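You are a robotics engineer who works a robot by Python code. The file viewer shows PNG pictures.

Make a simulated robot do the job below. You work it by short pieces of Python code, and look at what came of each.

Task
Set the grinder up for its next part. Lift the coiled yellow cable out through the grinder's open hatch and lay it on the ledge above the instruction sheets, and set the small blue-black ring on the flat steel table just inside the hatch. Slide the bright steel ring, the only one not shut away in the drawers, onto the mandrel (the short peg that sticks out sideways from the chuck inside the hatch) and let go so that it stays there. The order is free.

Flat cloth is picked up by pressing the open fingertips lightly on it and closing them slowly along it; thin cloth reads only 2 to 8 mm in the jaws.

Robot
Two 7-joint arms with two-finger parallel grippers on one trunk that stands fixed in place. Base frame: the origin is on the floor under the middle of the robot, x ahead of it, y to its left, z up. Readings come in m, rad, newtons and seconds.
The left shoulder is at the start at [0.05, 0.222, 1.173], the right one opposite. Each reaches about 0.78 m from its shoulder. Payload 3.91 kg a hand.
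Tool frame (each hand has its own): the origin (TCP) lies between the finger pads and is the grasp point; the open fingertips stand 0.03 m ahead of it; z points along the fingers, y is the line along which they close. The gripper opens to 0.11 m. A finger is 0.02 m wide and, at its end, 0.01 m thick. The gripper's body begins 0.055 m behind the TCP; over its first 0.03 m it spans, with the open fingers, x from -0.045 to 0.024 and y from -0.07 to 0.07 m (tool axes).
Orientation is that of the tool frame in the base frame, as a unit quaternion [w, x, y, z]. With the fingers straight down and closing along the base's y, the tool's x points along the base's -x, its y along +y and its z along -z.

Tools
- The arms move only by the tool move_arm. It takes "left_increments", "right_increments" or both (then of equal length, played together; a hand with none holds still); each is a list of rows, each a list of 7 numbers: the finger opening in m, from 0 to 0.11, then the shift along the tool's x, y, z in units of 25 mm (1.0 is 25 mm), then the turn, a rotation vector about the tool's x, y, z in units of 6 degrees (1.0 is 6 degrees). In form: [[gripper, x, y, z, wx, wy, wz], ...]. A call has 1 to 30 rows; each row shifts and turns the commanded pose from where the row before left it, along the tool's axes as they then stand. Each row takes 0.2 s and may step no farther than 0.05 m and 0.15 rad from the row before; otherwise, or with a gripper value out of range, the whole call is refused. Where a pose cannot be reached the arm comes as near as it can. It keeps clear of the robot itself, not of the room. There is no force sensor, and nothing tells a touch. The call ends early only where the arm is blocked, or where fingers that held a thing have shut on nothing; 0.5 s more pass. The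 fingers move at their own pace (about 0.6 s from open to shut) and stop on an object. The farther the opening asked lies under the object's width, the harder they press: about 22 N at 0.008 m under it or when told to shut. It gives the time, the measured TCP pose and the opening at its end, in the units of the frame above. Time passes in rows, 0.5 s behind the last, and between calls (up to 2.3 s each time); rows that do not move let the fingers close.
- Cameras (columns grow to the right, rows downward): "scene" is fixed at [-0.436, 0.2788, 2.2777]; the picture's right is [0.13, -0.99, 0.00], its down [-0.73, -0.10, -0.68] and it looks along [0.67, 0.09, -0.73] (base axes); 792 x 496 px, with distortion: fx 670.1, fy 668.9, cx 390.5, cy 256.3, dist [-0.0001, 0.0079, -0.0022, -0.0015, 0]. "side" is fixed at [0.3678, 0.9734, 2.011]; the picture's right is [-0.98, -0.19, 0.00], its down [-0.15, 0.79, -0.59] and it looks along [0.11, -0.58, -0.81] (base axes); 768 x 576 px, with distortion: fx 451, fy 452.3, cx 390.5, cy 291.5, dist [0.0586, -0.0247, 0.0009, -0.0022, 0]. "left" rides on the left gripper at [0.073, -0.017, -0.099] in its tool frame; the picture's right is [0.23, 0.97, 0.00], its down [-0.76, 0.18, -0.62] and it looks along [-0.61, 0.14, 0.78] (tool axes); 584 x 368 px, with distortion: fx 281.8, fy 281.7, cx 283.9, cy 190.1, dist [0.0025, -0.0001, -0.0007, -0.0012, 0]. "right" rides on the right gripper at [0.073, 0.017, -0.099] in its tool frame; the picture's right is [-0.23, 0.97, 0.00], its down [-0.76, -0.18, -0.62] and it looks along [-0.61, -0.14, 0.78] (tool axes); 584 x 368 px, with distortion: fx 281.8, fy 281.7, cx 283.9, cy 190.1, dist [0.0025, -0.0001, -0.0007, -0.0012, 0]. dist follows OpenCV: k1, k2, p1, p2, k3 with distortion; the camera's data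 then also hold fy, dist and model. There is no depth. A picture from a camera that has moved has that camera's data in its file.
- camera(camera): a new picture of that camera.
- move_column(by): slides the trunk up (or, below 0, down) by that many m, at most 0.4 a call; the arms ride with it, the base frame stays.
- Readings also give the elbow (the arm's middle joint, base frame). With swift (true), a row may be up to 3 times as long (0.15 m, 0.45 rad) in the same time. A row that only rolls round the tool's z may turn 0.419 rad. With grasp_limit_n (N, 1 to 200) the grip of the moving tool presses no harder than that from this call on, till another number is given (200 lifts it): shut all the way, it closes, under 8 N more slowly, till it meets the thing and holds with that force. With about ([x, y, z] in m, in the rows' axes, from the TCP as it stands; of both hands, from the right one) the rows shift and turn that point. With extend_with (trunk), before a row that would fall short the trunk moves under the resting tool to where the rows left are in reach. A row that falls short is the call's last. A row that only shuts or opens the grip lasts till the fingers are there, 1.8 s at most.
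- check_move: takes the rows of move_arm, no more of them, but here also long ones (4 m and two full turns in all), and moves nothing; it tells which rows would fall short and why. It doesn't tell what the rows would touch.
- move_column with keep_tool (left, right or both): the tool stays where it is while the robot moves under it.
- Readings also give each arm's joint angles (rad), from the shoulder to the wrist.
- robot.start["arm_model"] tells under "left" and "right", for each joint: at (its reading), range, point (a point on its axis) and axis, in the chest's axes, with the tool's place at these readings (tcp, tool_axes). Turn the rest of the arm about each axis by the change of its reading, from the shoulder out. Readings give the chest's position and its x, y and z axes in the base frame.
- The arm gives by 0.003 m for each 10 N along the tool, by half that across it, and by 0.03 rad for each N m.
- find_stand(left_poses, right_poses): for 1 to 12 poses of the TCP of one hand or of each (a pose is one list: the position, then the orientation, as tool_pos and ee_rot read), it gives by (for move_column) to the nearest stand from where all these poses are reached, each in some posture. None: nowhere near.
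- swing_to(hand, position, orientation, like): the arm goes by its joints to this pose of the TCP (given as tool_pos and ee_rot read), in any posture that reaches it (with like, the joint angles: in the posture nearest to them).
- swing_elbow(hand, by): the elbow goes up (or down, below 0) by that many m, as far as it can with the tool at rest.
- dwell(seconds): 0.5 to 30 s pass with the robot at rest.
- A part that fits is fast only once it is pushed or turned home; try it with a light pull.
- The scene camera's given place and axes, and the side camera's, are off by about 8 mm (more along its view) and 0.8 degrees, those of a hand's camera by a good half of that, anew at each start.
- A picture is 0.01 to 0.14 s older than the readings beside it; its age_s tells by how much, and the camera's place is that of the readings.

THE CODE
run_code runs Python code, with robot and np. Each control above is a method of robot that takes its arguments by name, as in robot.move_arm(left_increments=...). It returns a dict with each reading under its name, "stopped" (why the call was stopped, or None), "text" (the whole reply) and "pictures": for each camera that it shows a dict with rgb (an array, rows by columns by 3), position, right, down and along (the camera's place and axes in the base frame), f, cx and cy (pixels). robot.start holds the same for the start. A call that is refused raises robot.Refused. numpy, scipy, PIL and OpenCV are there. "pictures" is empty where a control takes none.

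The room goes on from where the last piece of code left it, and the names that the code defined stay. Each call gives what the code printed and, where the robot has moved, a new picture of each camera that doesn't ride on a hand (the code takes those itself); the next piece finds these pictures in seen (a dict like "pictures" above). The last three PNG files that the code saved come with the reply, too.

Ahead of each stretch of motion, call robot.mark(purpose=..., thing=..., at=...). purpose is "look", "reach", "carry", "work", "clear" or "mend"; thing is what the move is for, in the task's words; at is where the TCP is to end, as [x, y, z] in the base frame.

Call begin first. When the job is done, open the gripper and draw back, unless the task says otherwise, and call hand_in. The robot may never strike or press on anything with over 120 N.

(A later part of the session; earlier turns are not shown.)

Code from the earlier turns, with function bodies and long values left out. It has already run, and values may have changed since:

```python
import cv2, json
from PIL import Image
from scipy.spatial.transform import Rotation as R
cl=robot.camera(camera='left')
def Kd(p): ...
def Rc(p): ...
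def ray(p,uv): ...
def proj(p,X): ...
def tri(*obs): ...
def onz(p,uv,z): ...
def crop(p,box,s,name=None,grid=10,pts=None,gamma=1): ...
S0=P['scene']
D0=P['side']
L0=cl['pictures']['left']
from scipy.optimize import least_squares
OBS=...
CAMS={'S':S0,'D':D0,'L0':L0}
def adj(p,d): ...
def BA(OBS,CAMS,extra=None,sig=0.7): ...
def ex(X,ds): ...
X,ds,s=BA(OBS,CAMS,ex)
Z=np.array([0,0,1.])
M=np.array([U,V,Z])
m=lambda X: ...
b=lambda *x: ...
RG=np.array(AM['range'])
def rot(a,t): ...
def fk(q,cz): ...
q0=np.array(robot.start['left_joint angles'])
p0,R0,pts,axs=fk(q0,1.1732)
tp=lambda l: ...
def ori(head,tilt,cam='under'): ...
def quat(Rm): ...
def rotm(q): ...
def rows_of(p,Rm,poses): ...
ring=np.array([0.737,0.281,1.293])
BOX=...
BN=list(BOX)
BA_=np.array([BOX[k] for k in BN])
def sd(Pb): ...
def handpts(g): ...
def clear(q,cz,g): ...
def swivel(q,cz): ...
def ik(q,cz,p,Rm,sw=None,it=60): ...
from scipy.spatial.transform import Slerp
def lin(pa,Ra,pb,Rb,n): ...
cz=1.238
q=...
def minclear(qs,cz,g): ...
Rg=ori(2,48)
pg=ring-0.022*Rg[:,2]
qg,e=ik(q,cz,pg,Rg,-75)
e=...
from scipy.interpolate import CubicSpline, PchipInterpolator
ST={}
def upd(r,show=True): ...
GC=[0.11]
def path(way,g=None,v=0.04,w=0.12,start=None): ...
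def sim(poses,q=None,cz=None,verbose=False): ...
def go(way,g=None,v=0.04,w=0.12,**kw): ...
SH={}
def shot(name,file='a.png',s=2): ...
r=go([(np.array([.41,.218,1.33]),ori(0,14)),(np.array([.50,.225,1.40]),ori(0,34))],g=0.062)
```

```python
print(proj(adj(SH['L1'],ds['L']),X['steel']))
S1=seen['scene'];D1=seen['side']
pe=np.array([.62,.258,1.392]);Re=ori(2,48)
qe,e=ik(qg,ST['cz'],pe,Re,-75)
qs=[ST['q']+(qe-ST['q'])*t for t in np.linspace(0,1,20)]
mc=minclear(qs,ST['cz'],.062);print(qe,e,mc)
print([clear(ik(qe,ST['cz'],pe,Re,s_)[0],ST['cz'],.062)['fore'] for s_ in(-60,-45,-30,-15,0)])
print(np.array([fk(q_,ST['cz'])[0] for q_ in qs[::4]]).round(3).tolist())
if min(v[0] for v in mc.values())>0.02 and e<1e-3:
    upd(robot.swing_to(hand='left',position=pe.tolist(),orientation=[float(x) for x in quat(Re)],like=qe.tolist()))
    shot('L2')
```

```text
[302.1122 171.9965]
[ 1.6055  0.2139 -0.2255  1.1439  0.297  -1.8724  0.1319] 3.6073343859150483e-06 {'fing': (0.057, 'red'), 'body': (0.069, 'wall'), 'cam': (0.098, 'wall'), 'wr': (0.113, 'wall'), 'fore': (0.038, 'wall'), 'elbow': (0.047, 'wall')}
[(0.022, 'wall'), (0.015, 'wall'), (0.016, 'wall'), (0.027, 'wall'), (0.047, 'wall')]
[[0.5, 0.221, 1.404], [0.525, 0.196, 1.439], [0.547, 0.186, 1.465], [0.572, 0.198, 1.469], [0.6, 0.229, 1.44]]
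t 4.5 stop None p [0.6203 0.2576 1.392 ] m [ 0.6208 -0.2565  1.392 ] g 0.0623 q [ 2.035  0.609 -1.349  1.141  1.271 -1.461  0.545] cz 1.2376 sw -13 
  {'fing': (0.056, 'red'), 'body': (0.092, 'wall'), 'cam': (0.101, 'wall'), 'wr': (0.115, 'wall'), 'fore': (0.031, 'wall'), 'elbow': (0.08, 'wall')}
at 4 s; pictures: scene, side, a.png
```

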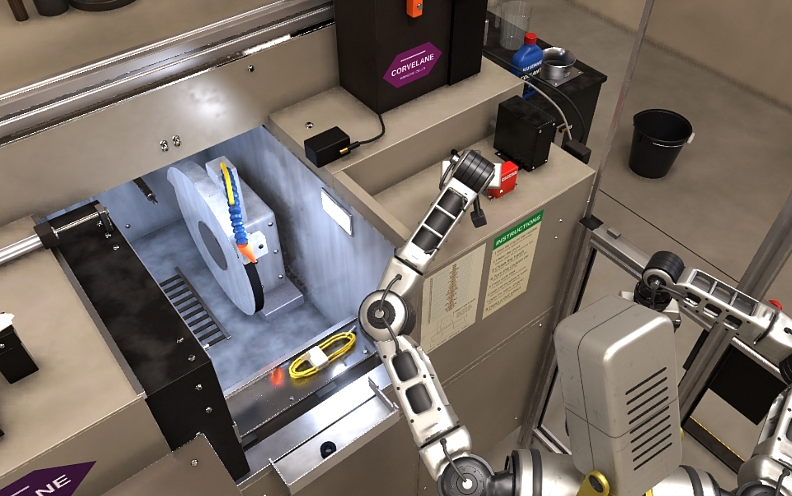

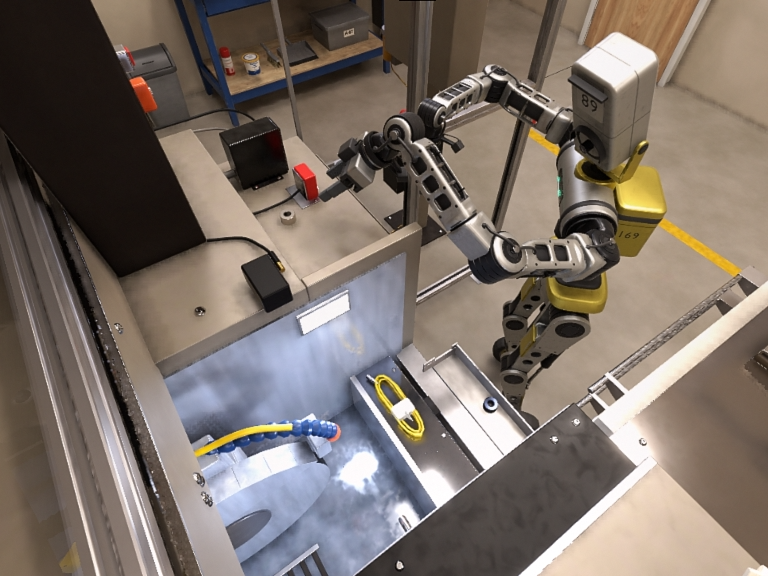

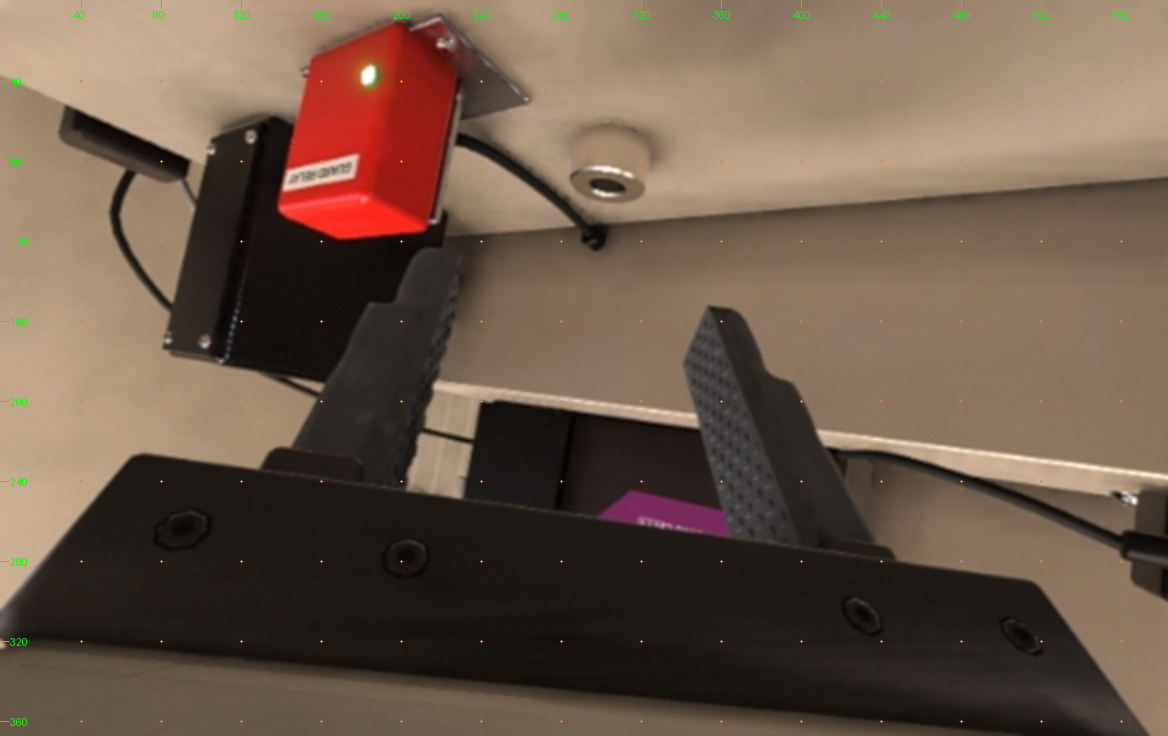

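```python
S2=seen['scene'];D2=seen['side']
for hd,th in[(2,48),(6,48),(2,45),(6,45),(9,45),(6,44),(6,43)]:
    Rg=ori(hd,th);pg=ring-0.022*Rg[:,2];o=[]
    q=ST['q']
    for sw in(-70,-50,-30,-10,10,30,45):
        q,e=ik(q,ST['cz'],pg,Rg,sw);c=clear(q,ST['cz'],.05);o.append((sw,c['fore'][0]))
    print(hd,th,q[3].round(2),round(e,4),c['body'],o)
crop(SH['L1'],(80,20,340,200),5,'a.png',10)
crop(SH['L2'],(70,0,340,190),5,'b.png',10)
im=Image.new('RGB',(1400,900));im.paste(crop(S0,(440,90,580,250),5,None,10),(0,0));im.paste(crop(D2,(240,130,340,250),7,None,10),(700,0));im.save('c.png')
```

```text
2 48 0.65 0.0 (0.013, 'red') [(-70, 0.023), (-50, 0.006), (-30, -0.004), (-10, -0.008), (10, -0.006), (30, 0.006), (45, 0.017)]
6 48 0.66 0.0 (0.009, 'red') [(-70, 0.029), (-50, 0.014), (-30, 0.003), (-10, -0.001), (10, 0.001), (30, 0.012), (45, 0.024)]
2 45 0.5 0.0 (0.013, 'red') [(-70, 0.028), (-50, 0.015), (-30, 0.007), (-10, 0.003), (10, 0.004), (30, 0.013), (45, 0.022)]
6 45 0.5 0.0 (0.01, 'red') [(-70, 0.036), (-50, 0.022), (-30, 0.013), (-10, 0.01), (10, 0.011), (30, 0.019), (45, 0.028)]
9 45 0.49 0.0 (0.01, 'red') [(-70, 0.042), (-50, 0.028), (-30, 0.019), (-10, 0.015), (10, 0.017), (30, 0.025), (45, 0.033)]
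6 44 0.43 0.0 (0.011, 'red') [(-70, 0.038), (-50, 0.026), (-30, 0.018), (-10, 0.015), (10, 0.016), (30, 0.023), (45, 0.031)]
6 43 0.34 0.0 (0.011, 'red') [(-70, 0.041), (-50, 0.032), (-30, 0.026), (-10, 0.023), (10, 0.024), (30, 0.029), (45, 0.034)]
at 4 s; pictures: a.png, b.png, c.png
```

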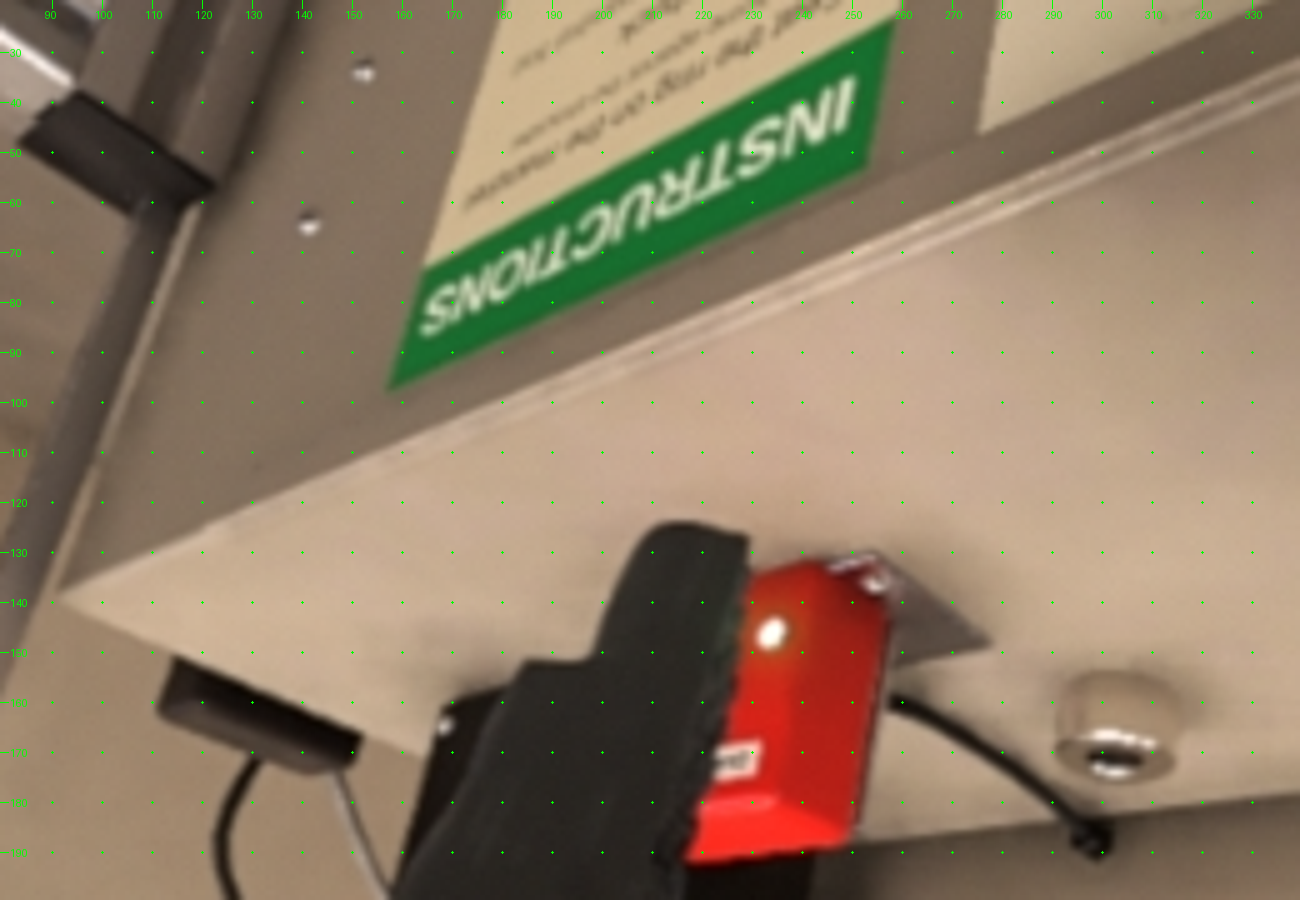

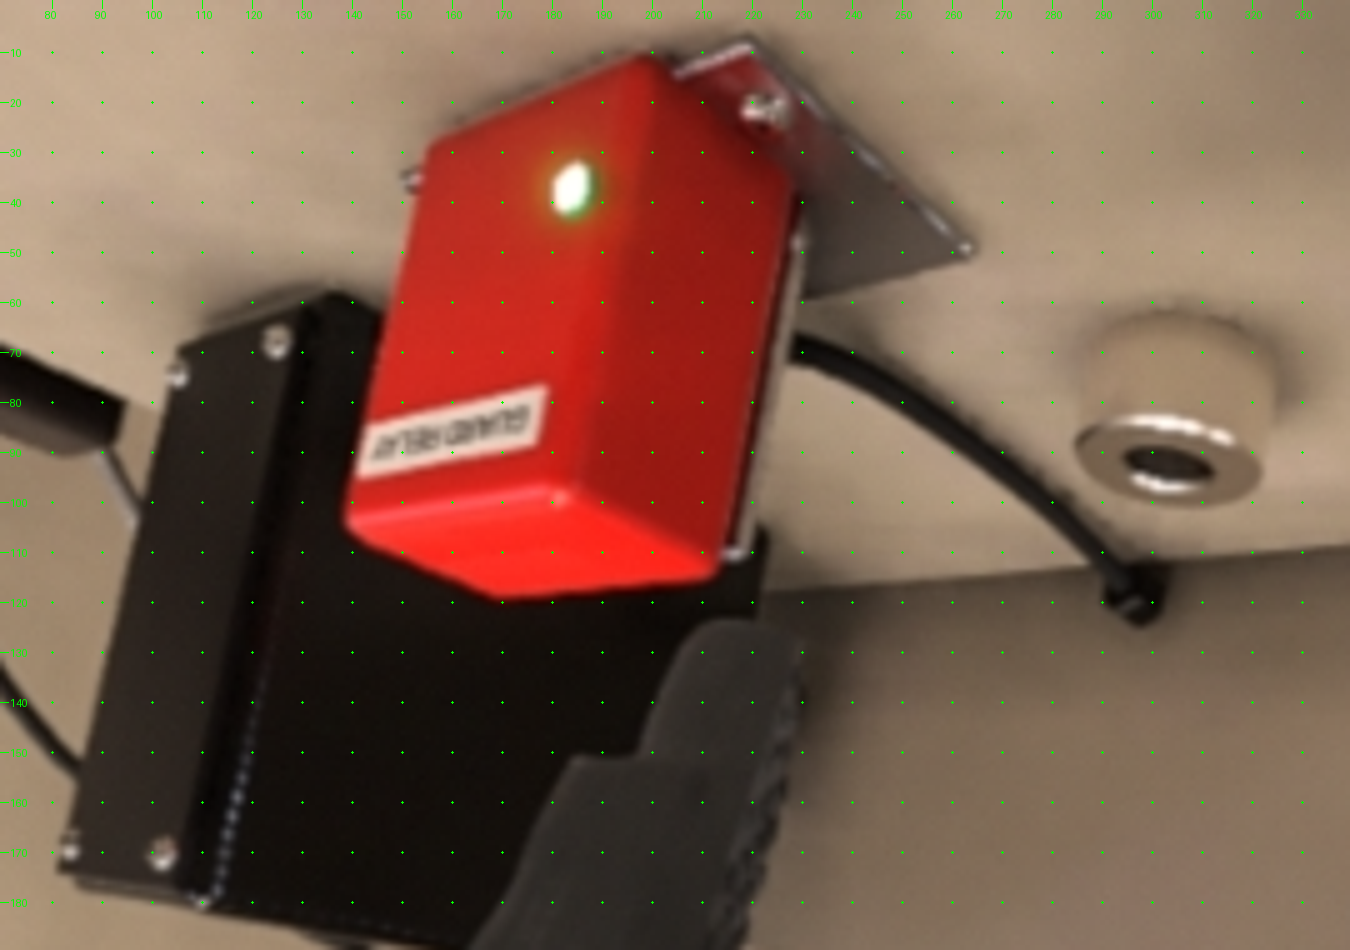

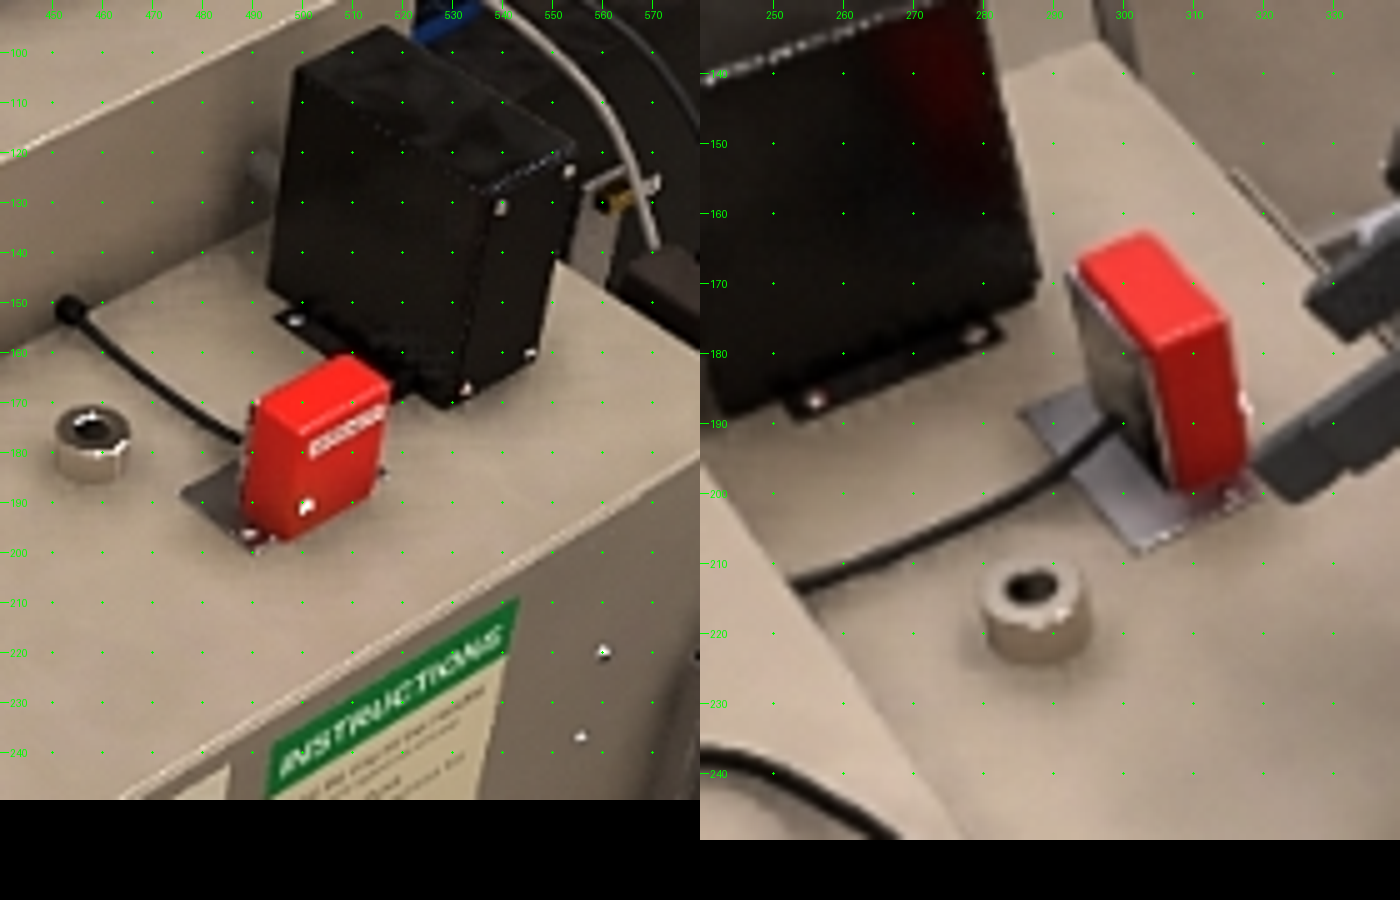

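```python
CAMS.update(L1=SH['L1'],L2=SH['L2'])
OBS['steel'].update(S=(457.9,175.2),L1=(302.6,171.3),L2=(303.1,92.4))
OBS['ledgeFR'].update(L1=(91,139))
OBS.update(led={'S':(500.8,190.8),'D':(317.3,187.3),'L1':(233.7,146.1),'L2':(183.8,37)},
 plate={'S':(475.3,188.2),'D':(302.7,208.3),'L1':(278.5,148.2),'L2':(264.3,49.8)},
 g1={'S':(543.3,208.8),'L1':(156.7,97.6)},g2={'S':(494,238.3),'L1':(252.9,52.8)},g3={'S':(485.3,242),'L1':(275,46.4)},
 sc1={'S':(560.1,219.9),'L1':(141.3,64.2)},sc2={'S':(555.7,236.9),'L1':(152.2,33.7)},
 bs1={'S':(545.5,160.3),'L1':(168.6,164.3),'L2':(105,74.5)},bs2={'S':(532.8,167.2),'L2':(125,67.7)},bs3={'S':(553.3,123.8),'L2':(83.6,169.2)},bs4={'S':(539.7,130.9),'L2':(102,170.2)},
 grom={'S':(453.3,151.2),'L1':(298,186.8),'L2':(296.8,118.3)},
 rscrew={'S':(489.3,196.2),'D':(315.3,200.3),'L1':(254.6,135.5),'L2':(222.3,21.2)})
OBS['red2'].update(L2=(183,97.5))
def toolcam(d):
    p=dict(L0);p.update(position=np.array([0.073,-0.017,-0.099]));
    Rt=SH['L2']['st']['R'];pt=SH['L2']['st']['p'];c=SH['L2']
    p['position']=Rt.T@(c['position']-pt);p['right'],p['down'],p['along']=Rc(c)@Rt
    return adj(p,d)
print({k:toolcam(np.zeros(6))[k] for k in('position','right','down','along')})
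c=SH['L1'];print(c['st']['R'].T@(c['position']-c['st']['p']),Rc(c)@c['st']['R'])
FT=[((.008,.03115,.03),(354,152.5)),((-.008,.03115,.03),(341.5,181)),((.008,-.03115,.03),(229.5,127)),((.008,.055,.03),(396,161)),((-.008,.055,.03),(380.5,188)),((.008,-.055,.03),(179.5,115)),((-.008,-.055,.03),(180,146))]
X,ds,s=BA(OBS,CAMS,ex,0.5)
print(ds,s.cost)
for k in X: print(k,X[k],M@X[k],{c:np.round(proj(adj(CAMS[c],ds[c[0]]),X[k])-uv,1).tolist() for c,uv in OBS[k].items()})
tc=toolcam(ds['L'])
for a,uv in FT:
    o,v=ray(tc,uv);print(a,o+v*(a[1]-o[1])/v[1],o+v*(a[2]-o[2])/v[2])
```

```text
{'position': array([ 0.0737, -0.0163, -0.1009]), 'right': array([0.2272, 0.9738, 0.0034]), 'down': array([-0.7612,  0.1797, -0.6232]), 'along': array([-0.6075,  0.139 ,  0.7821])}
[ 0.0743 -0.0173 -0.1   ] [[ 0.2282  0.9736 -0.0002]
 [-0.7591  0.1778 -0.6262]
 [-0.6096  0.1431  0.7797]]
{'S': array([ 0.0017, -0.0037,  0.0101,  0.0007, -0.002 ,  0.0025]), 'D': array([-0.0034,  0.001 , -0.004 ,  0.0052,  0.0031,  0.0001]), 'L': array([-0.0002, -0.0013,  0.0022,  0.0069,  0.0026,  0.0005]), 'R': array([ 0.,  0., -0., -0.,  0., -0.])} 14.761139890097606
steel [0.738  0.2817 1.2949] [ 0.721  -0.3227  1.2949] {'S': [0.1, 0.2], 'D': [0.0, 0.4], 'L1': [0.1, -0.0], 'L2': [-0.2, 0.2]}
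topscrew [0.7579 0.6183 1.3883] [ 0.9731 -0.0987  1.3883] {'S': [0.1, -0.1], 'D': [0.1, 0.1]}
ledgeFR [ 0.8169 -0.0297  1.276 ] [ 0.5567 -0.5986  1.276 ] {'S': [0.3, 0.1], 'D': [0.1, -0.2], 'L1': [0.3, 0.0]}
wallFL [0.426  0.3562 1.3861] [ 0.5531 -0.0494  1.3861] {'S': [-0.2, -0.1], 'D': [0.1, -0.3]}
wallFR [0.4389 0.3424 1.387 ] [ 0.5525 -0.0682  1.387 ] {'S': [0.0, -0.2], 'D': [0.1, 0.0]}
stepR [0.9948 0.149  1.3876] [ 0.8088 -0.5981  1.3876] {'S': [0.2, 0.4], 'D': [-0.2, 0.2]}
bb1 [0.8306 0.0845 1.4004] [ 0.647  -0.5276  1.4004] {'S': [-0.1, 0.0], 'D': [0.0, -0.1]}
bb2 [0.8734 0.2059 1.4008] [ 0.7632 -0.472   1.4008] {'S': [0.2, -0.3], 'D': [0.1, 0.4]}
bb3 [0.9129 0.1674 1.4005] [ 0.7639 -0.5271  1.4005] {'S': [-0.0, 0.1], 'D': [-0.1, -0.1]}
tscrew [0.3153 0.6009 0.9768] [0.6479 0.2019 0.9768] {'S': [0.1, -0.1], 'D': [0.1, 0.1]}
dark [0.2121 0.4988 0.968 ] [0.5027 0.2027 0.968 ] {'S': [-0.1, 0.1], 'D': [-0.1, -0.2]}
hood [0.1483 0.6525 1.3601] [0.5662 0.3566 1.3601] {'S': [0.1, -0.0], 'D': [0.0, 0.0]}
hs1 [0.1473 0.6835 1.3621] [0.5875 0.3792 1.3621] {'S': [0.2, -0.1], 'D': [0.1, 0.1]}
hs2 [0.1793 0.7151 1.3611] [0.6325 0.3788 1.3611] {'S': [-0.2, 0.1], 'D': [-0.1, -0.1]}
mtip [0.3809 0.7973 1.049 ] [0.8331 0.2945 1.049 ] {'S': [0.2, -0.1], 'D': [0.1, 0.1]}
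plug [0.5171 0.4935 0.9893] [ 0.7146 -0.0167  0.9893] {'S': [0.2, -0.2], 'D': [0.1, 0.2]}
rail [0.552  0.4937 0.9794] [ 0.7394 -0.0413  0.9794] {'S': [0.2, -0.2], 'D': [0.1, 0.2]}
grate [0.5622 0.8487 0.821 ] [0.9977 0.2026 0.821 ] {'S': [-1.2, 0.2], 'D': [-0.3, -0.5], 'L0': [-0.0, -0.1]}
tscrew2 [0.4589 0.4592 0.9768] [0.6492 0.0002 0.9768] {'D': [-0.3, -0.2], 'L0': [0.1, -0.1]}
trayc [0.3095 0.3624 0.9943] [0.4751 0.0375 0.9943] {'D': [0.1, 0.5], 'L0': [-0.1, -0.0]}
trayc2 [0.3858 0.4385 0.9926] [0.5829 0.0373 0.9926] {'D': [0.3, -0.2], 'L0': [0.1, 0.2]}
sill [0.4255 0.3607 0.9517] [ 0.5559 -0.0459  0.9517] {'S': [-0.1, -0.0], 'D': [-0.1, -0.1], 'L0': [-0.0, -0.1]}
red1 [0.7473 0.1737 1.342 ] [ 0.6513 -0.4055  1.342 ] {'S': [0.1, -0.4], 'D': [0.2, 0.3]}
red2 [0.6935 0.1936 1.3393] [ 0.6273 -0.3535  1.3393] {'S': [0.4, 0.3], 'D': [-0.0, 0.3], 'L2': [0.0, 0.1]}
sb1 [0.7041 0.5454 1.4308] [ 0.8835 -0.1123  1.4308] {'S': [-0.0, 0.1], 'D': [-0.0, -0.0]}
sb2 [0.6155 0.5686 1.4304] [ 0.8373 -0.0332  1.4304] {'S': [-0.1, 0.1], 'D': [-0.1, -0.1]}
wallB [0.6161 0.5204 1.3875] [ 0.8036 -0.0677  1.3875] {'S': [-0.1, 0.5], 'D': [-0.2, -0.2]}
led [0.6947 0.1859 1.2979] [ 0.6226 -0.3598  1.2979] {'S': [-0.1, -0.0], 'D': [-0.0, -0.0], 'L1': [0.1, -0.2], 'L2': [-0.1, 0.1]}
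plate [0.7169 0.241  1.2783] [ 0.6773 -0.3365  1.2783] {'S': [-0.2, 0.5], 'D': [-0.1, -0.2], 'L1': [-0.3, 0.0], 'L2': [0.1, 0.0]}
g1 [0.6943 0.0875 1.2565] [ 0.5528 -0.4291  1.2565] {'S': [-0.1, -0.1], 'L1': [-0.0, -0.1]}
g2 [0.5936 0.1925 1.2512] [ 0.5558 -0.2836  1.2512] {'S': [0.1, -0.0], 'L1': [0.0, -0.0]}
g3 [0.5808 0.2107 1.2504] [ 0.5597 -0.2617  1.2504] {'S': [-0.0, 0.0], 'L1': [-0.0, 0.0]}
sc1 [0.7486 0.034  1.1764] [ 0.5534 -0.5054  1.1764] {'S': [-0.0, -0.0], 'L1': [-0.0, -0.0]}
sc2 [0.7486 0.0343 1.1201] [ 0.5536 -0.5051  1.1201] {'S': [-0.0, -0.2], 'L1': [-0.0, -0.1]}
bs1 [0.8196 0.0858 1.2926] [ 0.6402 -0.5189  1.2926] {'S': [-0.2, -0.1], 'L1': [-0.3, 0.2], 'L2': [0.1, -0.1]}
bs2 [0.7928 0.114  1.2908] [ 0.6412 -0.48    1.2908] {'S': [0.1, 0.1], 'L2': [0.0, 0.0]}
bs3 [0.8204 0.0859 1.3944] [ 0.6409 -0.5193  1.3944] {'S': [-0.4, -0.3], 'L2': [-0.1, -0.1]}
bs4 [0.7915 0.1149 1.3931] [ 0.6409 -0.4784  1.3931] {'S': [0.0, 0.0], 'L2': [0.0, 0.0]}
grom [0.8373 0.2982 1.2839] [ 0.8029 -0.3812  1.2839] {'S': [-0.1, 0.0], 'L1': [0.1, 0.2], 'L2': [-0.1, -0.1]}
rscrew [0.6963 0.2082 1.2782] [ 0.6395 -0.3451  1.2782] {'S': [0.2, -0.0], 'D': [-0.2, -0.4], 'L1': [0.3, 0.1], 'L2': [0.0, -0.2]}
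(0.008, 0.03115, 0.03) [0.0145 0.0311 0.0171] [0.0079 0.0365 0.03  ]
(-0.008, 0.03115, 0.03) [-0.0024  0.0312  0.0168] [-0.0111  0.0366  0.03  ]
(0.008, -0.03115, 0.03) [-0.006  -0.0312  0.0561] [ 0.0074 -0.0287  0.03  ]
(0.008, 0.055, 0.03) [0.0127 0.055  0.021 ] [0.0081 0.0604 0.03  ]
(-0.008, 0.055, 0.03) [-0.0049  0.055   0.0212] [-0.0107  0.0603  0.03  ]
(0.008, -0.055, 0.03) [ 0.0039 -0.055   0.0384] [ 0.0081 -0.0526  0.03  ]
(-0.008, -0.055, 0.03) [-0.0153 -0.055   0.0397] [-0.0091 -0.0523  0.03  ]
at 4 s; pictures: none, as the robot has not moved
```

```python
r=robot.camera(camera='left');print(r['text']);c=r['pictures']['left'];print(c['position'],SH['L2']['position'],c['along'],SH['L2']['along'])
Rt=rotm(r['left_ee_rot']);print(Rt.T@(c['position']-r['left_tool_pos']),Rc(c)@Rt)
print(fk(np.array(r['left_joint angles']),r['chest position'][2])[:2])
Rt=rotm(cl['left_ee_rot']);print(Rt.T@(L0['position']-cl['left_tool_pos']),Rc(L0)@Rt)
g1_=cv2.cvtColor(c['rgb'],cv2.COLOR_RGB2GRAY)[:120,100:340].astype(np.float32);g2_=cv2.cvtColor(SH['L2']['rgb'],cv2.COLOR_RGB2GRAY)[:120,100:340].astype(np.float32)
print(cv2.phaseCorrelate(g1_,g2_))
im=Image.new('RGB',(1280,1280))
im.paste(crop(SH['L1'],(190,110,254,174),10,None,5,gamma=.6),(0,0));im.paste(crop(SH['L1'],(326,140,390,204),10,None,5,gamma=.6),(640,0))
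im.paste(crop(L0,(136,100,200,164),10,None,5,gamma=.6),(0,640));im.paste(crop(L0,(366,146,430,210),10,None,5,gamma=.6),(640,640));im.save('a.png')
```

```text
taken
[0.4967 0.2365 1.405 ] [0.4967 0.2365 1.405 ] [ 0.9814  0.1769 -0.0739] [ 0.9814  0.1769 -0.0739]
Traceback (most recent call last):
  File "code15", line 3, in <module>
    Rt=rotm(r['left_ee_rot']);print(Rt.T@(c['position']-r['left_tool_pos']),Rc(c)@Rt)
            ~^^^^^^^^^^^^^^^
KeyError: 'left_ee_rot'
at 4 s; pictures: none, as the robot has not moved
```

```python
print(fk(ST['q'],ST['cz'])[:2],ST['p'],ST['R'])
Rt=rotm(robot.start['left_ee_rot']);print(Rt.T@(L0['position']-robot.start['left_tool_pos']),Rc(L0)@Rt)
im=Image.new('RGB',(1280,1280))
im.paste(crop(SH['L1'],(190,110,254,174),10,None,5,gamma=.6),(0,0));im.paste(crop(SH['L1'],(326,140,390,204),10,None,5,gamma=.6),(640,0))
im.paste(crop(L0,(136,100,200,164),10,None,5,gamma=.6),(0,640));im.paste(crop(L0,(366,146,430,210),10,None,5,gamma=.6),(640,640));im.save('a.png')
```

```text
(array([0.6203, 0.2559, 1.3924]), array([[-0.6697, -0.0373,  0.7417],
       [-0.0272,  0.9993,  0.0257],
       [-0.7421, -0.003 , -0.6702]])) [0.6203 0.2576 1.392 ] [[-0.6699 -0.0386  0.7415]
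 [-0.0272  0.9993  0.0274]
 [-0.742  -0.0018 -0.6704]]
[ 0.0738 -0.0167 -0.0986] [[ 0.2243  0.9745 -0.0004]
 [-0.7612  0.1749 -0.6245]
 [-0.6085  0.1404  0.781 ]]
at 4 s; pictures: a.png
```

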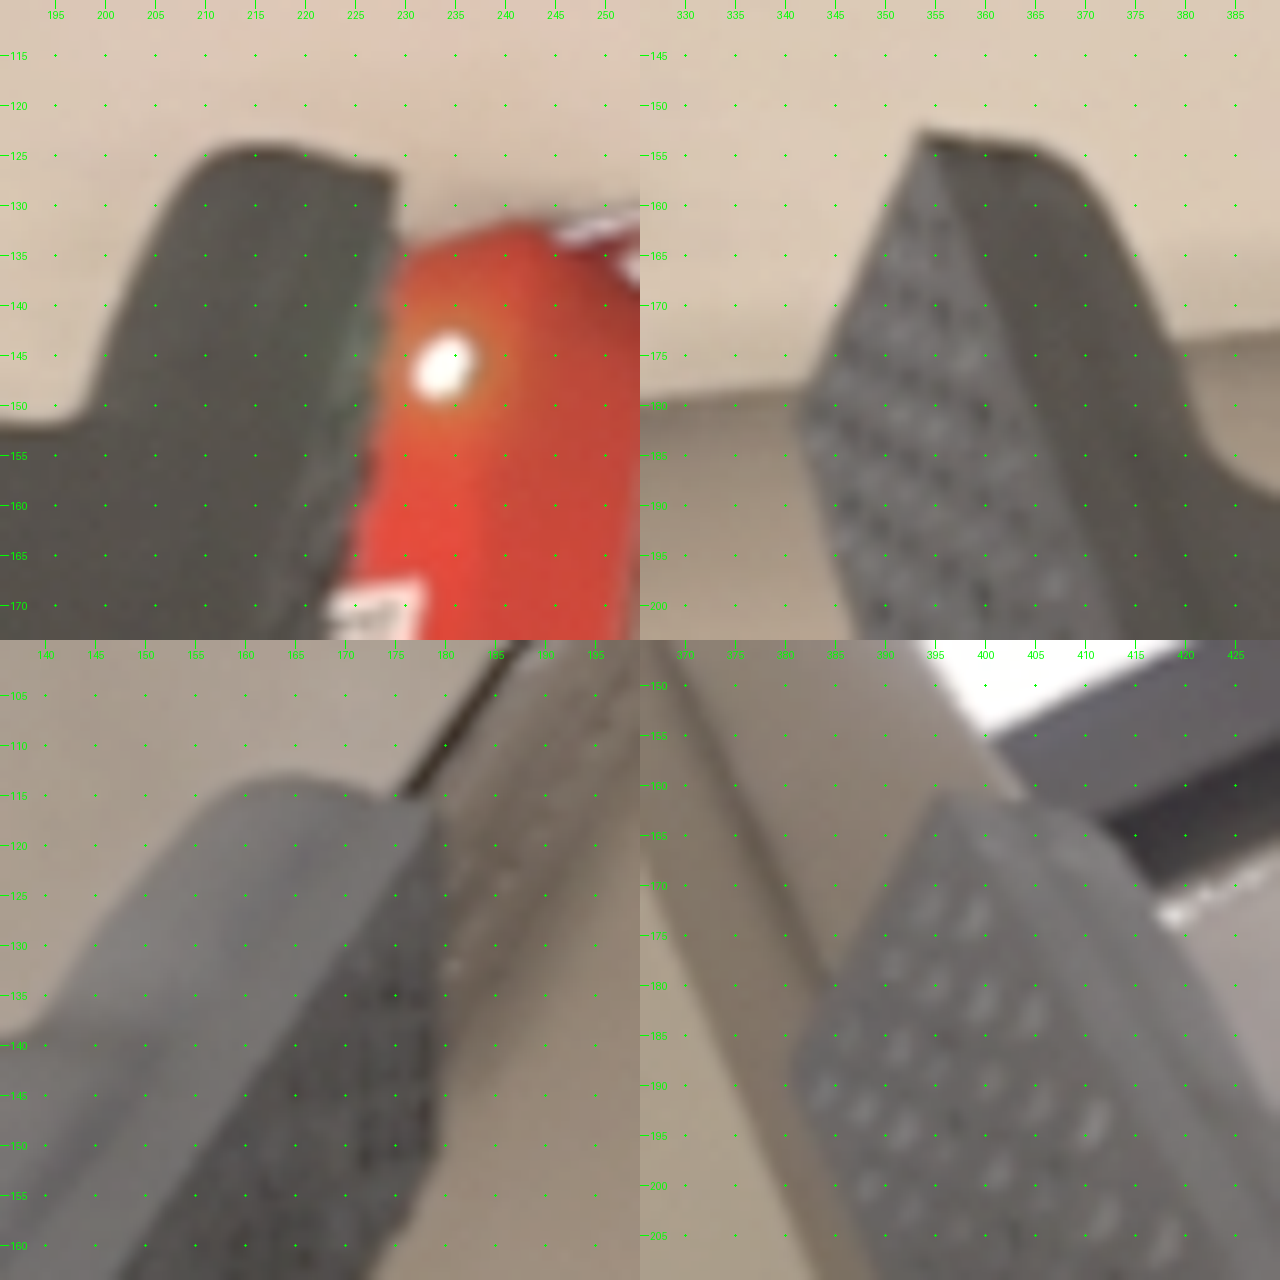

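```python
al=np.array([-0.6075,0.141,0.782]);al/=np.linalg.norm(al);ri=np.array([0.141,0.6075,0]);ri/=np.linalg.norm(ri)
TC0={k:L0[k] for k in('f','cx','cy','fy','dist')};TC0.update(position=np.array([.0733,-.017,-.0993]),right=ri,down=np.cross(al,ri),along=al)
L0['st']=dict(p=np.array(robot.start['left_tool_pos']),R=rotm(robot.start['left_ee_rot']),q=q0,cz=1.1732,g=.11);SH['L0']=L0
def toolpose(c):
    st=c['st'];R1=Rc(c).T@Rc(TC0);p1=c['position']-R1@TC0['position'];p2,R2=fk(st['q'],st['cz'])[:2];p2=p2+[-.0002,.0016,0]
    return (0.45*st['p']+0.35*p1+0.2*p2),R.from_matrix([st['R'],R1,R2]).mean().as_matrix()
def place(tc,p,Rm):
    q=dict(tc);q['position']=p+Rm@tc['position'];q['right'],q['down'],q['along']=Rc(tc)@Rm.T;return q
FT=[((1,.03115),(353.3,152)),((-1,.03115),(340.8,181)),((1,-.03115),(229.7,126.5)),((1,.055),(395.3,160.3)),((-1,.055),(380,189)),((1,-.055),(179.8,115.7)),((-1,-.055),(179.8,149))]
def BA2(OBS,extra=None,sig=0.5):
    keys=list(OBS);shots=sorted({c for o in OBS.values() for c in o if c[0]=='L'});tp0={c:toolpose(SH[c]) for c in shots}
    C0={'S':S0,'D':D0,**{c:SH[c] for c in shots}}
    X0=np.array([tri(*[(C0[c],uv) for c,uv in OBS[k].items()])[0] for k in keys]);n0=21+6*len(shots)
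    def cams(x):
        tc=adj(TC0,x[12:18]);C={'S':adj(S0,x[:6]),'D':adj(D0,x[6:12]),'T':tc};TP={}
        for i,c in enumerate(shots):
            d=x[21+6*i:27+6*i];TP[c]=(tp0[c][0]+d[:3],R.from_rotvec(d[3:]).as_matrix()@tp0[c][1]);C[c]=place(tc,*TP[c]);C[c]['rgb']=SH[c]['rgb']
        return C,TP
    pri=np.array(([.006,.006,.01]+[.01]*3)*2+[.003,.003,.005]+[.006]*3+[.002,.001,.001]+([.0005]*3+[.0013]*3)*len(shots))
    IDX={c:[i for i,k in enumerate(keys) if c in OBS[k]] for c in C0};UV={c:np.array([OBS[keys[i]][c] for i in IDX[c]]) for c in C0}
    def f(x):
        C,TP=cams(x);X=x[n0:].reshape(-1,3);r=[x[:n0]/pri]
        for c in C0: r.append(((proj(C[c],X[IDX[c]]).reshape(-1,2)-UV[c])/sig).ravel())
        F=[(a[0]*(.0095+x[18]),a[1]+np.sign(a[1])*x[19],.03+x[20]) for a,uv in FT]
        r.append(((proj(C['T'],F)-np.array([uv for a,uv in FT]))/0.7).ravel())
        if extra:r.append(extra(dict(zip(keys,X)),None))
        return np.concatenate(r)
    s=least_squares(f,np.r_[np.zeros(n0),X0.ravel()],loss='soft_l1',f_scale=2,x_scale=0.01)
    C,TP=cams(s.x);print('cost',s.cost,'mount',s.x[12:21])
    return dict(zip(keys,s.x[n0:].reshape(-1,3))),C,TP
X,C,TP=BA2(OBS,ex)
def rep(ks):
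    for k in ks: print(k,X[k],M@X[k],{c:np.round(proj(C[c],X[k])-uv,1).tolist() for c,uv in OBS[k].items()})
rep(['steel','plate','ledgeFR','wallFR','wallFL','red2','mtip','dark','tscrew','sc1','g2'])
for a,uv in FT:
    o,v=ray(C['T'],uv);print(a,o+v*(.03-o[2])/v[2])
def circ(c,ax,r,n=40):
    ax=np.array(ax,float);ax/=np.linalg.norm(ax);a=np.cross(ax,[.3,.5,.81]);a/=np.linalg.norm(a);b_=np.cross(ax,a);t=np.linspace(0,2*np.pi,n,endpoint=False)
    return c+r*(np.outer(np.cos(t),a)+np.outer(np.sin(t),b_))
def ringpts(top,ax,ro=.0168,rb=.008,h=.02): return np.vstack([circ(top,ax,ro),circ(top,ax,rb,20),circ(top+h*np.array(ax),ax,ro)])
crop(C['L2'],(270,50,340,110),14,'a.png',5,proj(C['L2'],ringpts(X['steel'],-Z)))
```

```text
cost 18.424306879171823 mount [-0.0027 -0.0026  0.0006  0.0071 -0.0004 -0.0002 -0.      0.0008 -0.    ]
steel [0.7379 0.2779 1.2939] [ 0.7182 -0.3253  1.2939] {'S': [0.1, 0.2], 'D': [0.0, 0.3], 'L1': [0.0, -0.0], 'L2': [-0.1, 0.1]}
plate [0.7167 0.2372 1.2774] [ 0.6745 -0.339   1.2774] {'S': [-0.2, 0.5], 'D': [-0.1, -0.2], 'L1': [-0.4, 0.1], 'L2': [0.2, 0.0]}
ledgeFR [ 0.8161 -0.0341  1.275 ] [ 0.553  -0.6012  1.275 ] {'S': [0.4, 0.1], 'D': [0.2, -0.2], 'L1': [0.3, 0.0]}
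wallFR [0.4384 0.3394 1.3862] [ 0.55   -0.07    1.3862] {'S': [0.0, -0.2], 'D': [0.1, 0.0]}
wallFL [0.4256 0.3532 1.3854] [ 0.5507 -0.0511  1.3854] {'S': [-0.2, -0.1], 'D': [0.1, -0.3]}
red2 [0.6931 0.1898 1.3383] [ 0.6244 -0.3559  1.3383] {'S': [0.3, 0.3], 'D': [-0.0, 0.4], 'L2': [0.0, 0.1]}
mtip [0.3809 0.7952 1.0478] [0.8316 0.2929 1.0478] {'S': [0.2, -0.1], 'D': [0.1, 0.2]}
dark [0.2112 0.4964 0.9666] [0.5004 0.2017 0.9666] {'S': [-0.1, 0.1], 'D': [-0.1, -0.1]}
tscrew [0.3148 0.5986 0.9756] [0.6459 0.2007 0.9756] {'S': [0.1, -0.1], 'D': [0.1, 0.1]}
sc1 [0.7476 0.0299 1.1754] [ 0.5497 -0.5075  1.1754] {'S': [-0.0, -0.0], 'L1': [-0.0, -0.0]}
g2 [0.5905 0.1893 1.2525] [ 0.5514 -0.2837  1.2525] {'S': [0.0, -0.0], 'L1': [0.0, -0.0]}
(1, 0.03115) [0.0095 0.032  0.03  ]
(-1, 0.03115) [-0.0096  0.0321  0.03  ]
(1, -0.03115) [ 0.0093 -0.0321  0.03  ]
(1, 0.055) [0.0098 0.0556 0.03  ]
(-1, 0.055) [-0.0099  0.056   0.03  ]
(1, -0.055) [ 0.0094 -0.0557  0.03  ]
(-1, -0.055) [-0.0091 -0.0557  0.03  ]
at 4 s; pictures: a.png
```

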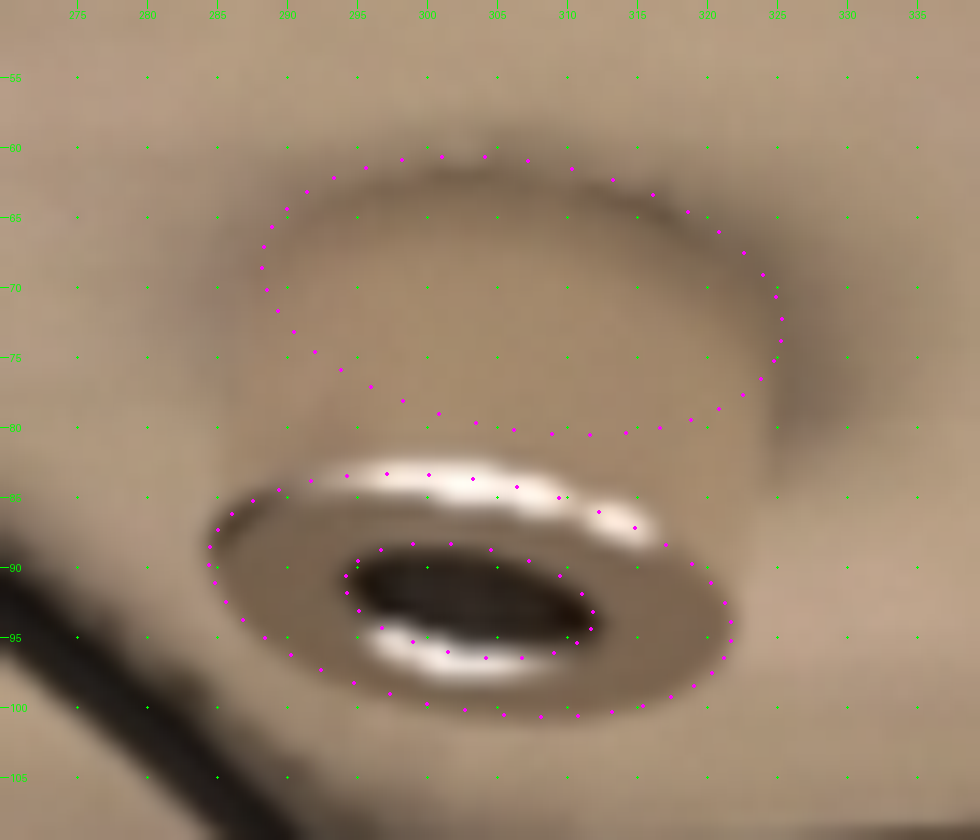

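```python
BA_=np.array([BOX[k] for k in BN])+np.array([-.002,-.002,-.002,-.002,-.003,-.003])
Rg=ori(8,45);pg=np.array([.7379,.2779,1.290])-0.022*Rg[:,2]
pre=pg+[-.018,-.002,.036]
way=[(pg+[-.05,-.012,.07],ori(8,45.5)),(pre,Rg)]
poses,rows=path(way+[(pg,Rg)],.052,v=.02);sim(poses,verbose=True)
t=robot.check_move(left_increments=rows)['text'];print(t)
if 'every row' in t:
    go(way,.052,v=.025);shot('L3')
    crop(robot.camera(camera='side')['pictures']['side'],(260,90,560,310),4,'b.png',20)
```

```text
[ 0.63  -0.265  1.39 ] [ 2.03  0.56 -1.36  1.06  1.26 -1.46  0.53] -12 0.0 ((0.028, 'wall'), 'fore')
[ 0.64  -0.273  1.387] [ 2.03  0.51 -1.38  0.96  1.24 -1.44  0.52] -11 0.0 ((0.027, 'wall'), 'fore')
[ 0.653 -0.283  1.381] [ 2.02  0.45 -1.39  0.84  1.23 -1.42  0.49] -11 0.0 ((0.027, 'wall'), 'fore')
[ 0.666 -0.292  1.373] [ 2.01  0.4  -1.39  0.72  1.23 -1.39  0.44] -11 0.0 ((0.023, 'red'), 'fing')
[ 0.68  -0.298  1.359] [ 1.98  0.36 -1.39  0.63  1.23 -1.34  0.39] -11 0.0 ((0.018, 'wall'), 'fore')
[ 0.691 -0.304  1.343] [ 1.95  0.33 -1.39  0.56  1.23 -1.3   0.36] -11 0.0 ((0.014, 'wall'), 'fore')
[ 0.698 -0.309  1.329] [ 1.93  0.32 -1.4   0.52  1.23 -1.27  0.34] -11 0.0 ((0.013, 'wall'), 'fore')
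[ 0.703 -0.313  1.317] [ 1.91  0.31 -1.4   0.51  1.23 -1.24  0.34] -11 0.0 ((0.012, 'wall'), 'fore')
[ 0.706 -0.316  1.306] [ 1.89  0.31 -1.4   0.5   1.23 -1.22  0.34] -11 0.0 ((0.002, 'ledge'), 'fing')
n 9 err 0.0 q [ 1.89  0.31 -1.4   0.5   1.23 -1.22  0.34] sw -11 {'fing': (0.002, 'ledge'), 'body': (0.01, 'red'), 'cam': (0.03, 'ledge'), 'wr': (0.069, 'red'), 'fore': (0.012, 'wall'), 'elbow': (0.055, 'wall')}
every row is in reach
t 5.9 stop None p [0.7027 0.2753 1.3412] m [ 0.6916 -0.3022  1.3412] g 0.0512 q [ 1.944  0.333 -1.367  0.567  1.206 -1.306  0.356] cz 1.2376 sw -13 
  {'fing': (0.022, 'red'), 'body': (0.037, 'red'), 'cam': (0.066, 'ledge'), 'wr': (0.1, 'red'), 'fore': (0.013, 'wall'), 'elbow': (0.057, 'wall')}
  err mm [-1.8  1.6 -0.4] deg [ 0.18 -0.01  0.23]
at 6 s; pictures: scene, side, a.png, b.png
```

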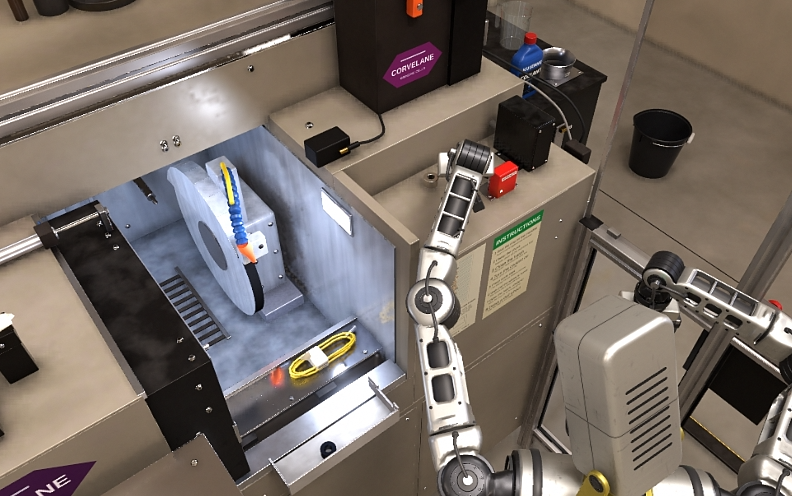

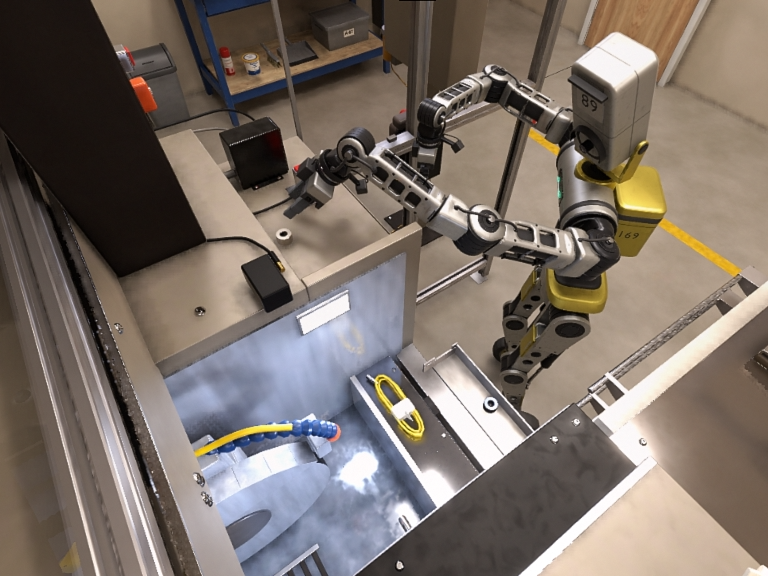

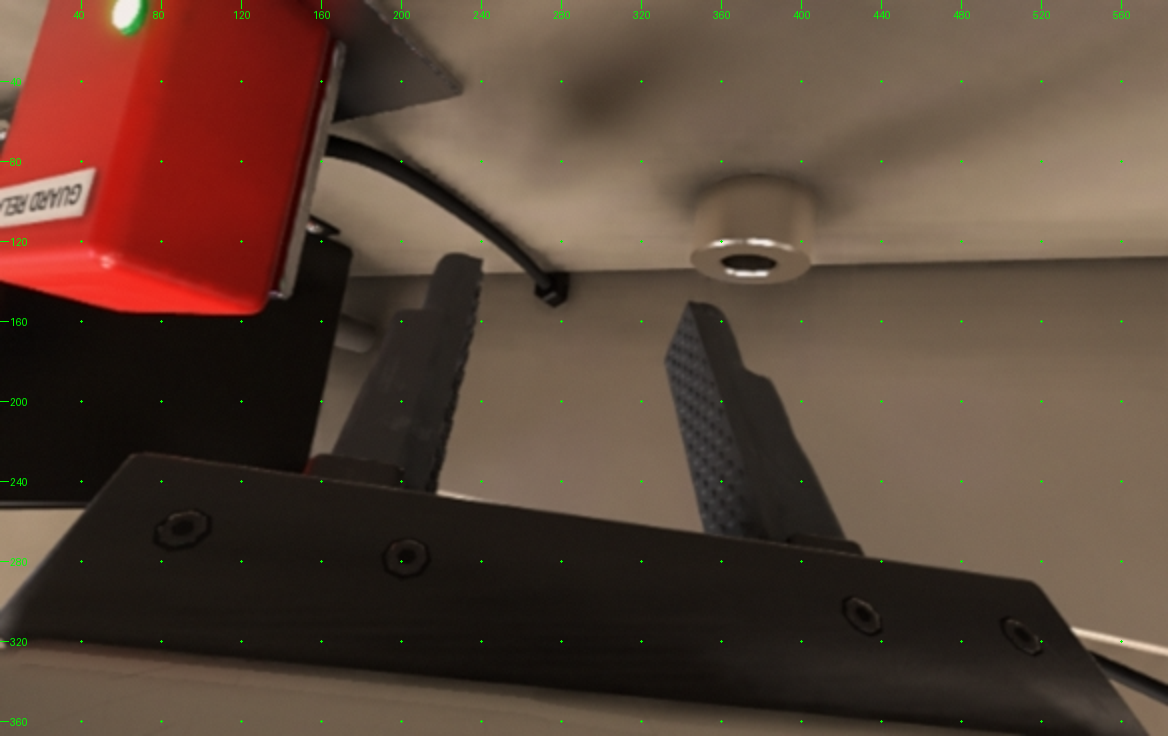

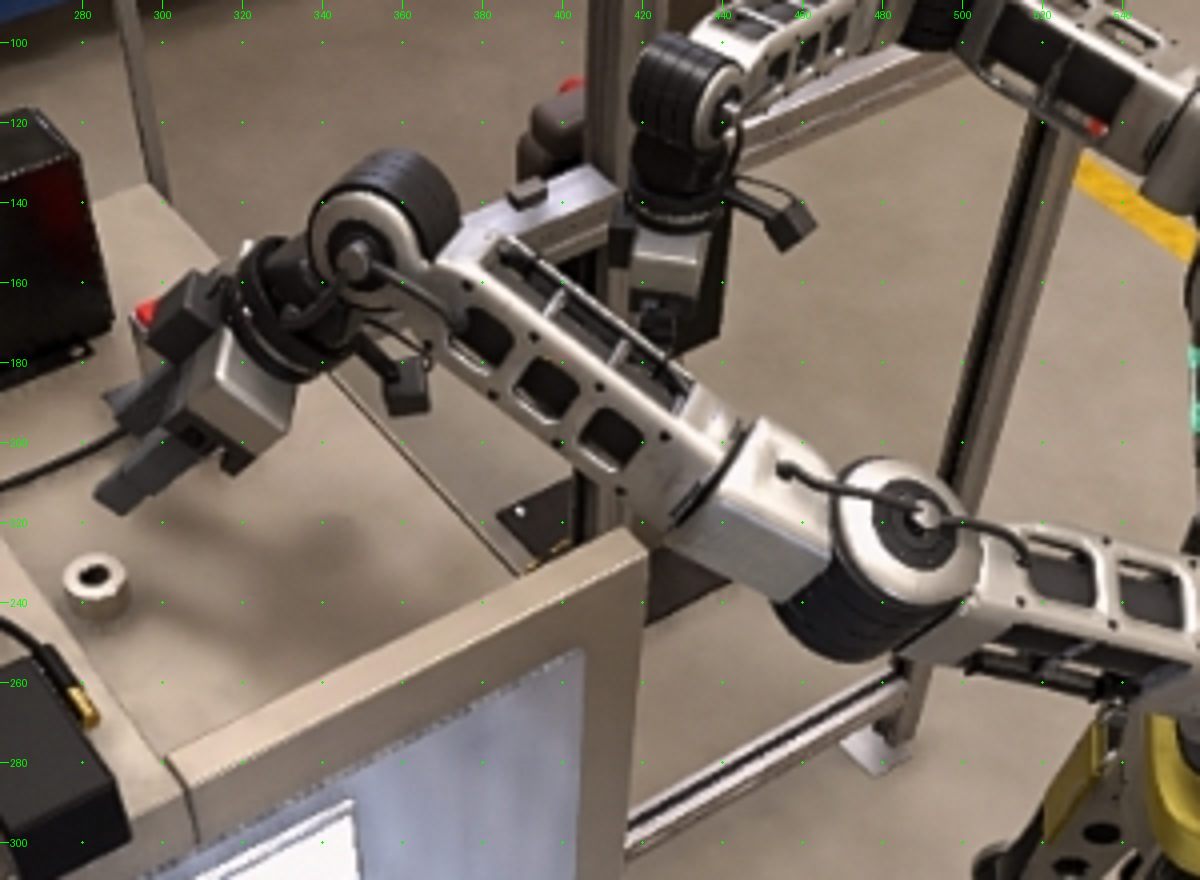

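```python
S3=seen['scene'];D3=seen['side']
shot('L3b',None)
im=Image.new('RGB',(1280,640));im.paste(crop(S3,(415,162,447,194),20,None,4),(0,0));im.paste(crop(D3,(268,220,300,252),20,None,4),(640,0));im.save('b.png')
crop(SH['L3b'],(210,30,430,170),6,'c.png',10)
OBS['steel2']={'D':(283,233.3),'L3':(373.8,130.7)}
OBS['plate'].update(L3=(231.5,45.5));OBS['grom'].update(L3=(275.3,143));OBS['led'].update(L3=(63,5.5))
X,C,TP=BA2(OBS,ex);rep(['steel2','plate','grom','led','wallFR','mtip']);print(proj(C['S'],X['steel2']))
crop(C['L3'],(330,75,420,150),12,'a.png',5,proj(C['L3'],ringpts(X['steel2'],-Z,.017,.0085,.019)))
```

```text
cost 28.13281305521087 mount [-0.0032 -0.0018  0.0002  0.0113  0.0025  0.0004 -0.      0.0009 -0.0001]
steel2 [0.731  0.3307 1.2904] [ 0.7507 -0.2831  1.2904] {'D': [-0.6, -1.8], 'L3': [0.2, -0.2]}
plate [0.7158 0.2381 1.2765] [ 0.6745 -0.3378  1.2765] {'S': [-0.4, 0.6], 'D': [-0.1, 0.1], 'L1': [-0.1, 0.1], 'L2': [0.7, 0.1], 'L3': [-0.5, 0.0]}
grom [0.8394 0.2953 1.2801] [ 0.8024 -0.3848  1.2801] {'S': [-0.2, -0.0], 'L1': [0.0, 0.0], 'L2': [-0.1, -0.5], 'L3': [-0.0, 0.3]}
led [0.6927 0.1826 1.2967] [ 0.6189 -0.3607  1.2967] {'S': [-0.1, 0.1], 'D': [0.3, -0.0], 'L1': [0.1, -0.3], 'L2': [-0.3, -0.0], 'L3': [0.1, 0.1]}
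wallFR [0.4376 0.3394 1.3861] [ 0.5495 -0.0694  1.3861] {'S': [0.0, -0.2], 'D': [0.1, 0.0]}
mtip [0.3796 0.7958 1.0481] [0.8312 0.2943 1.0481] {'S': [0.2, -0.2], 'D': [0.1, 0.2]}
[434.4703 176.2661]
at 6 s; pictures: b.png, c.png, a.png
```

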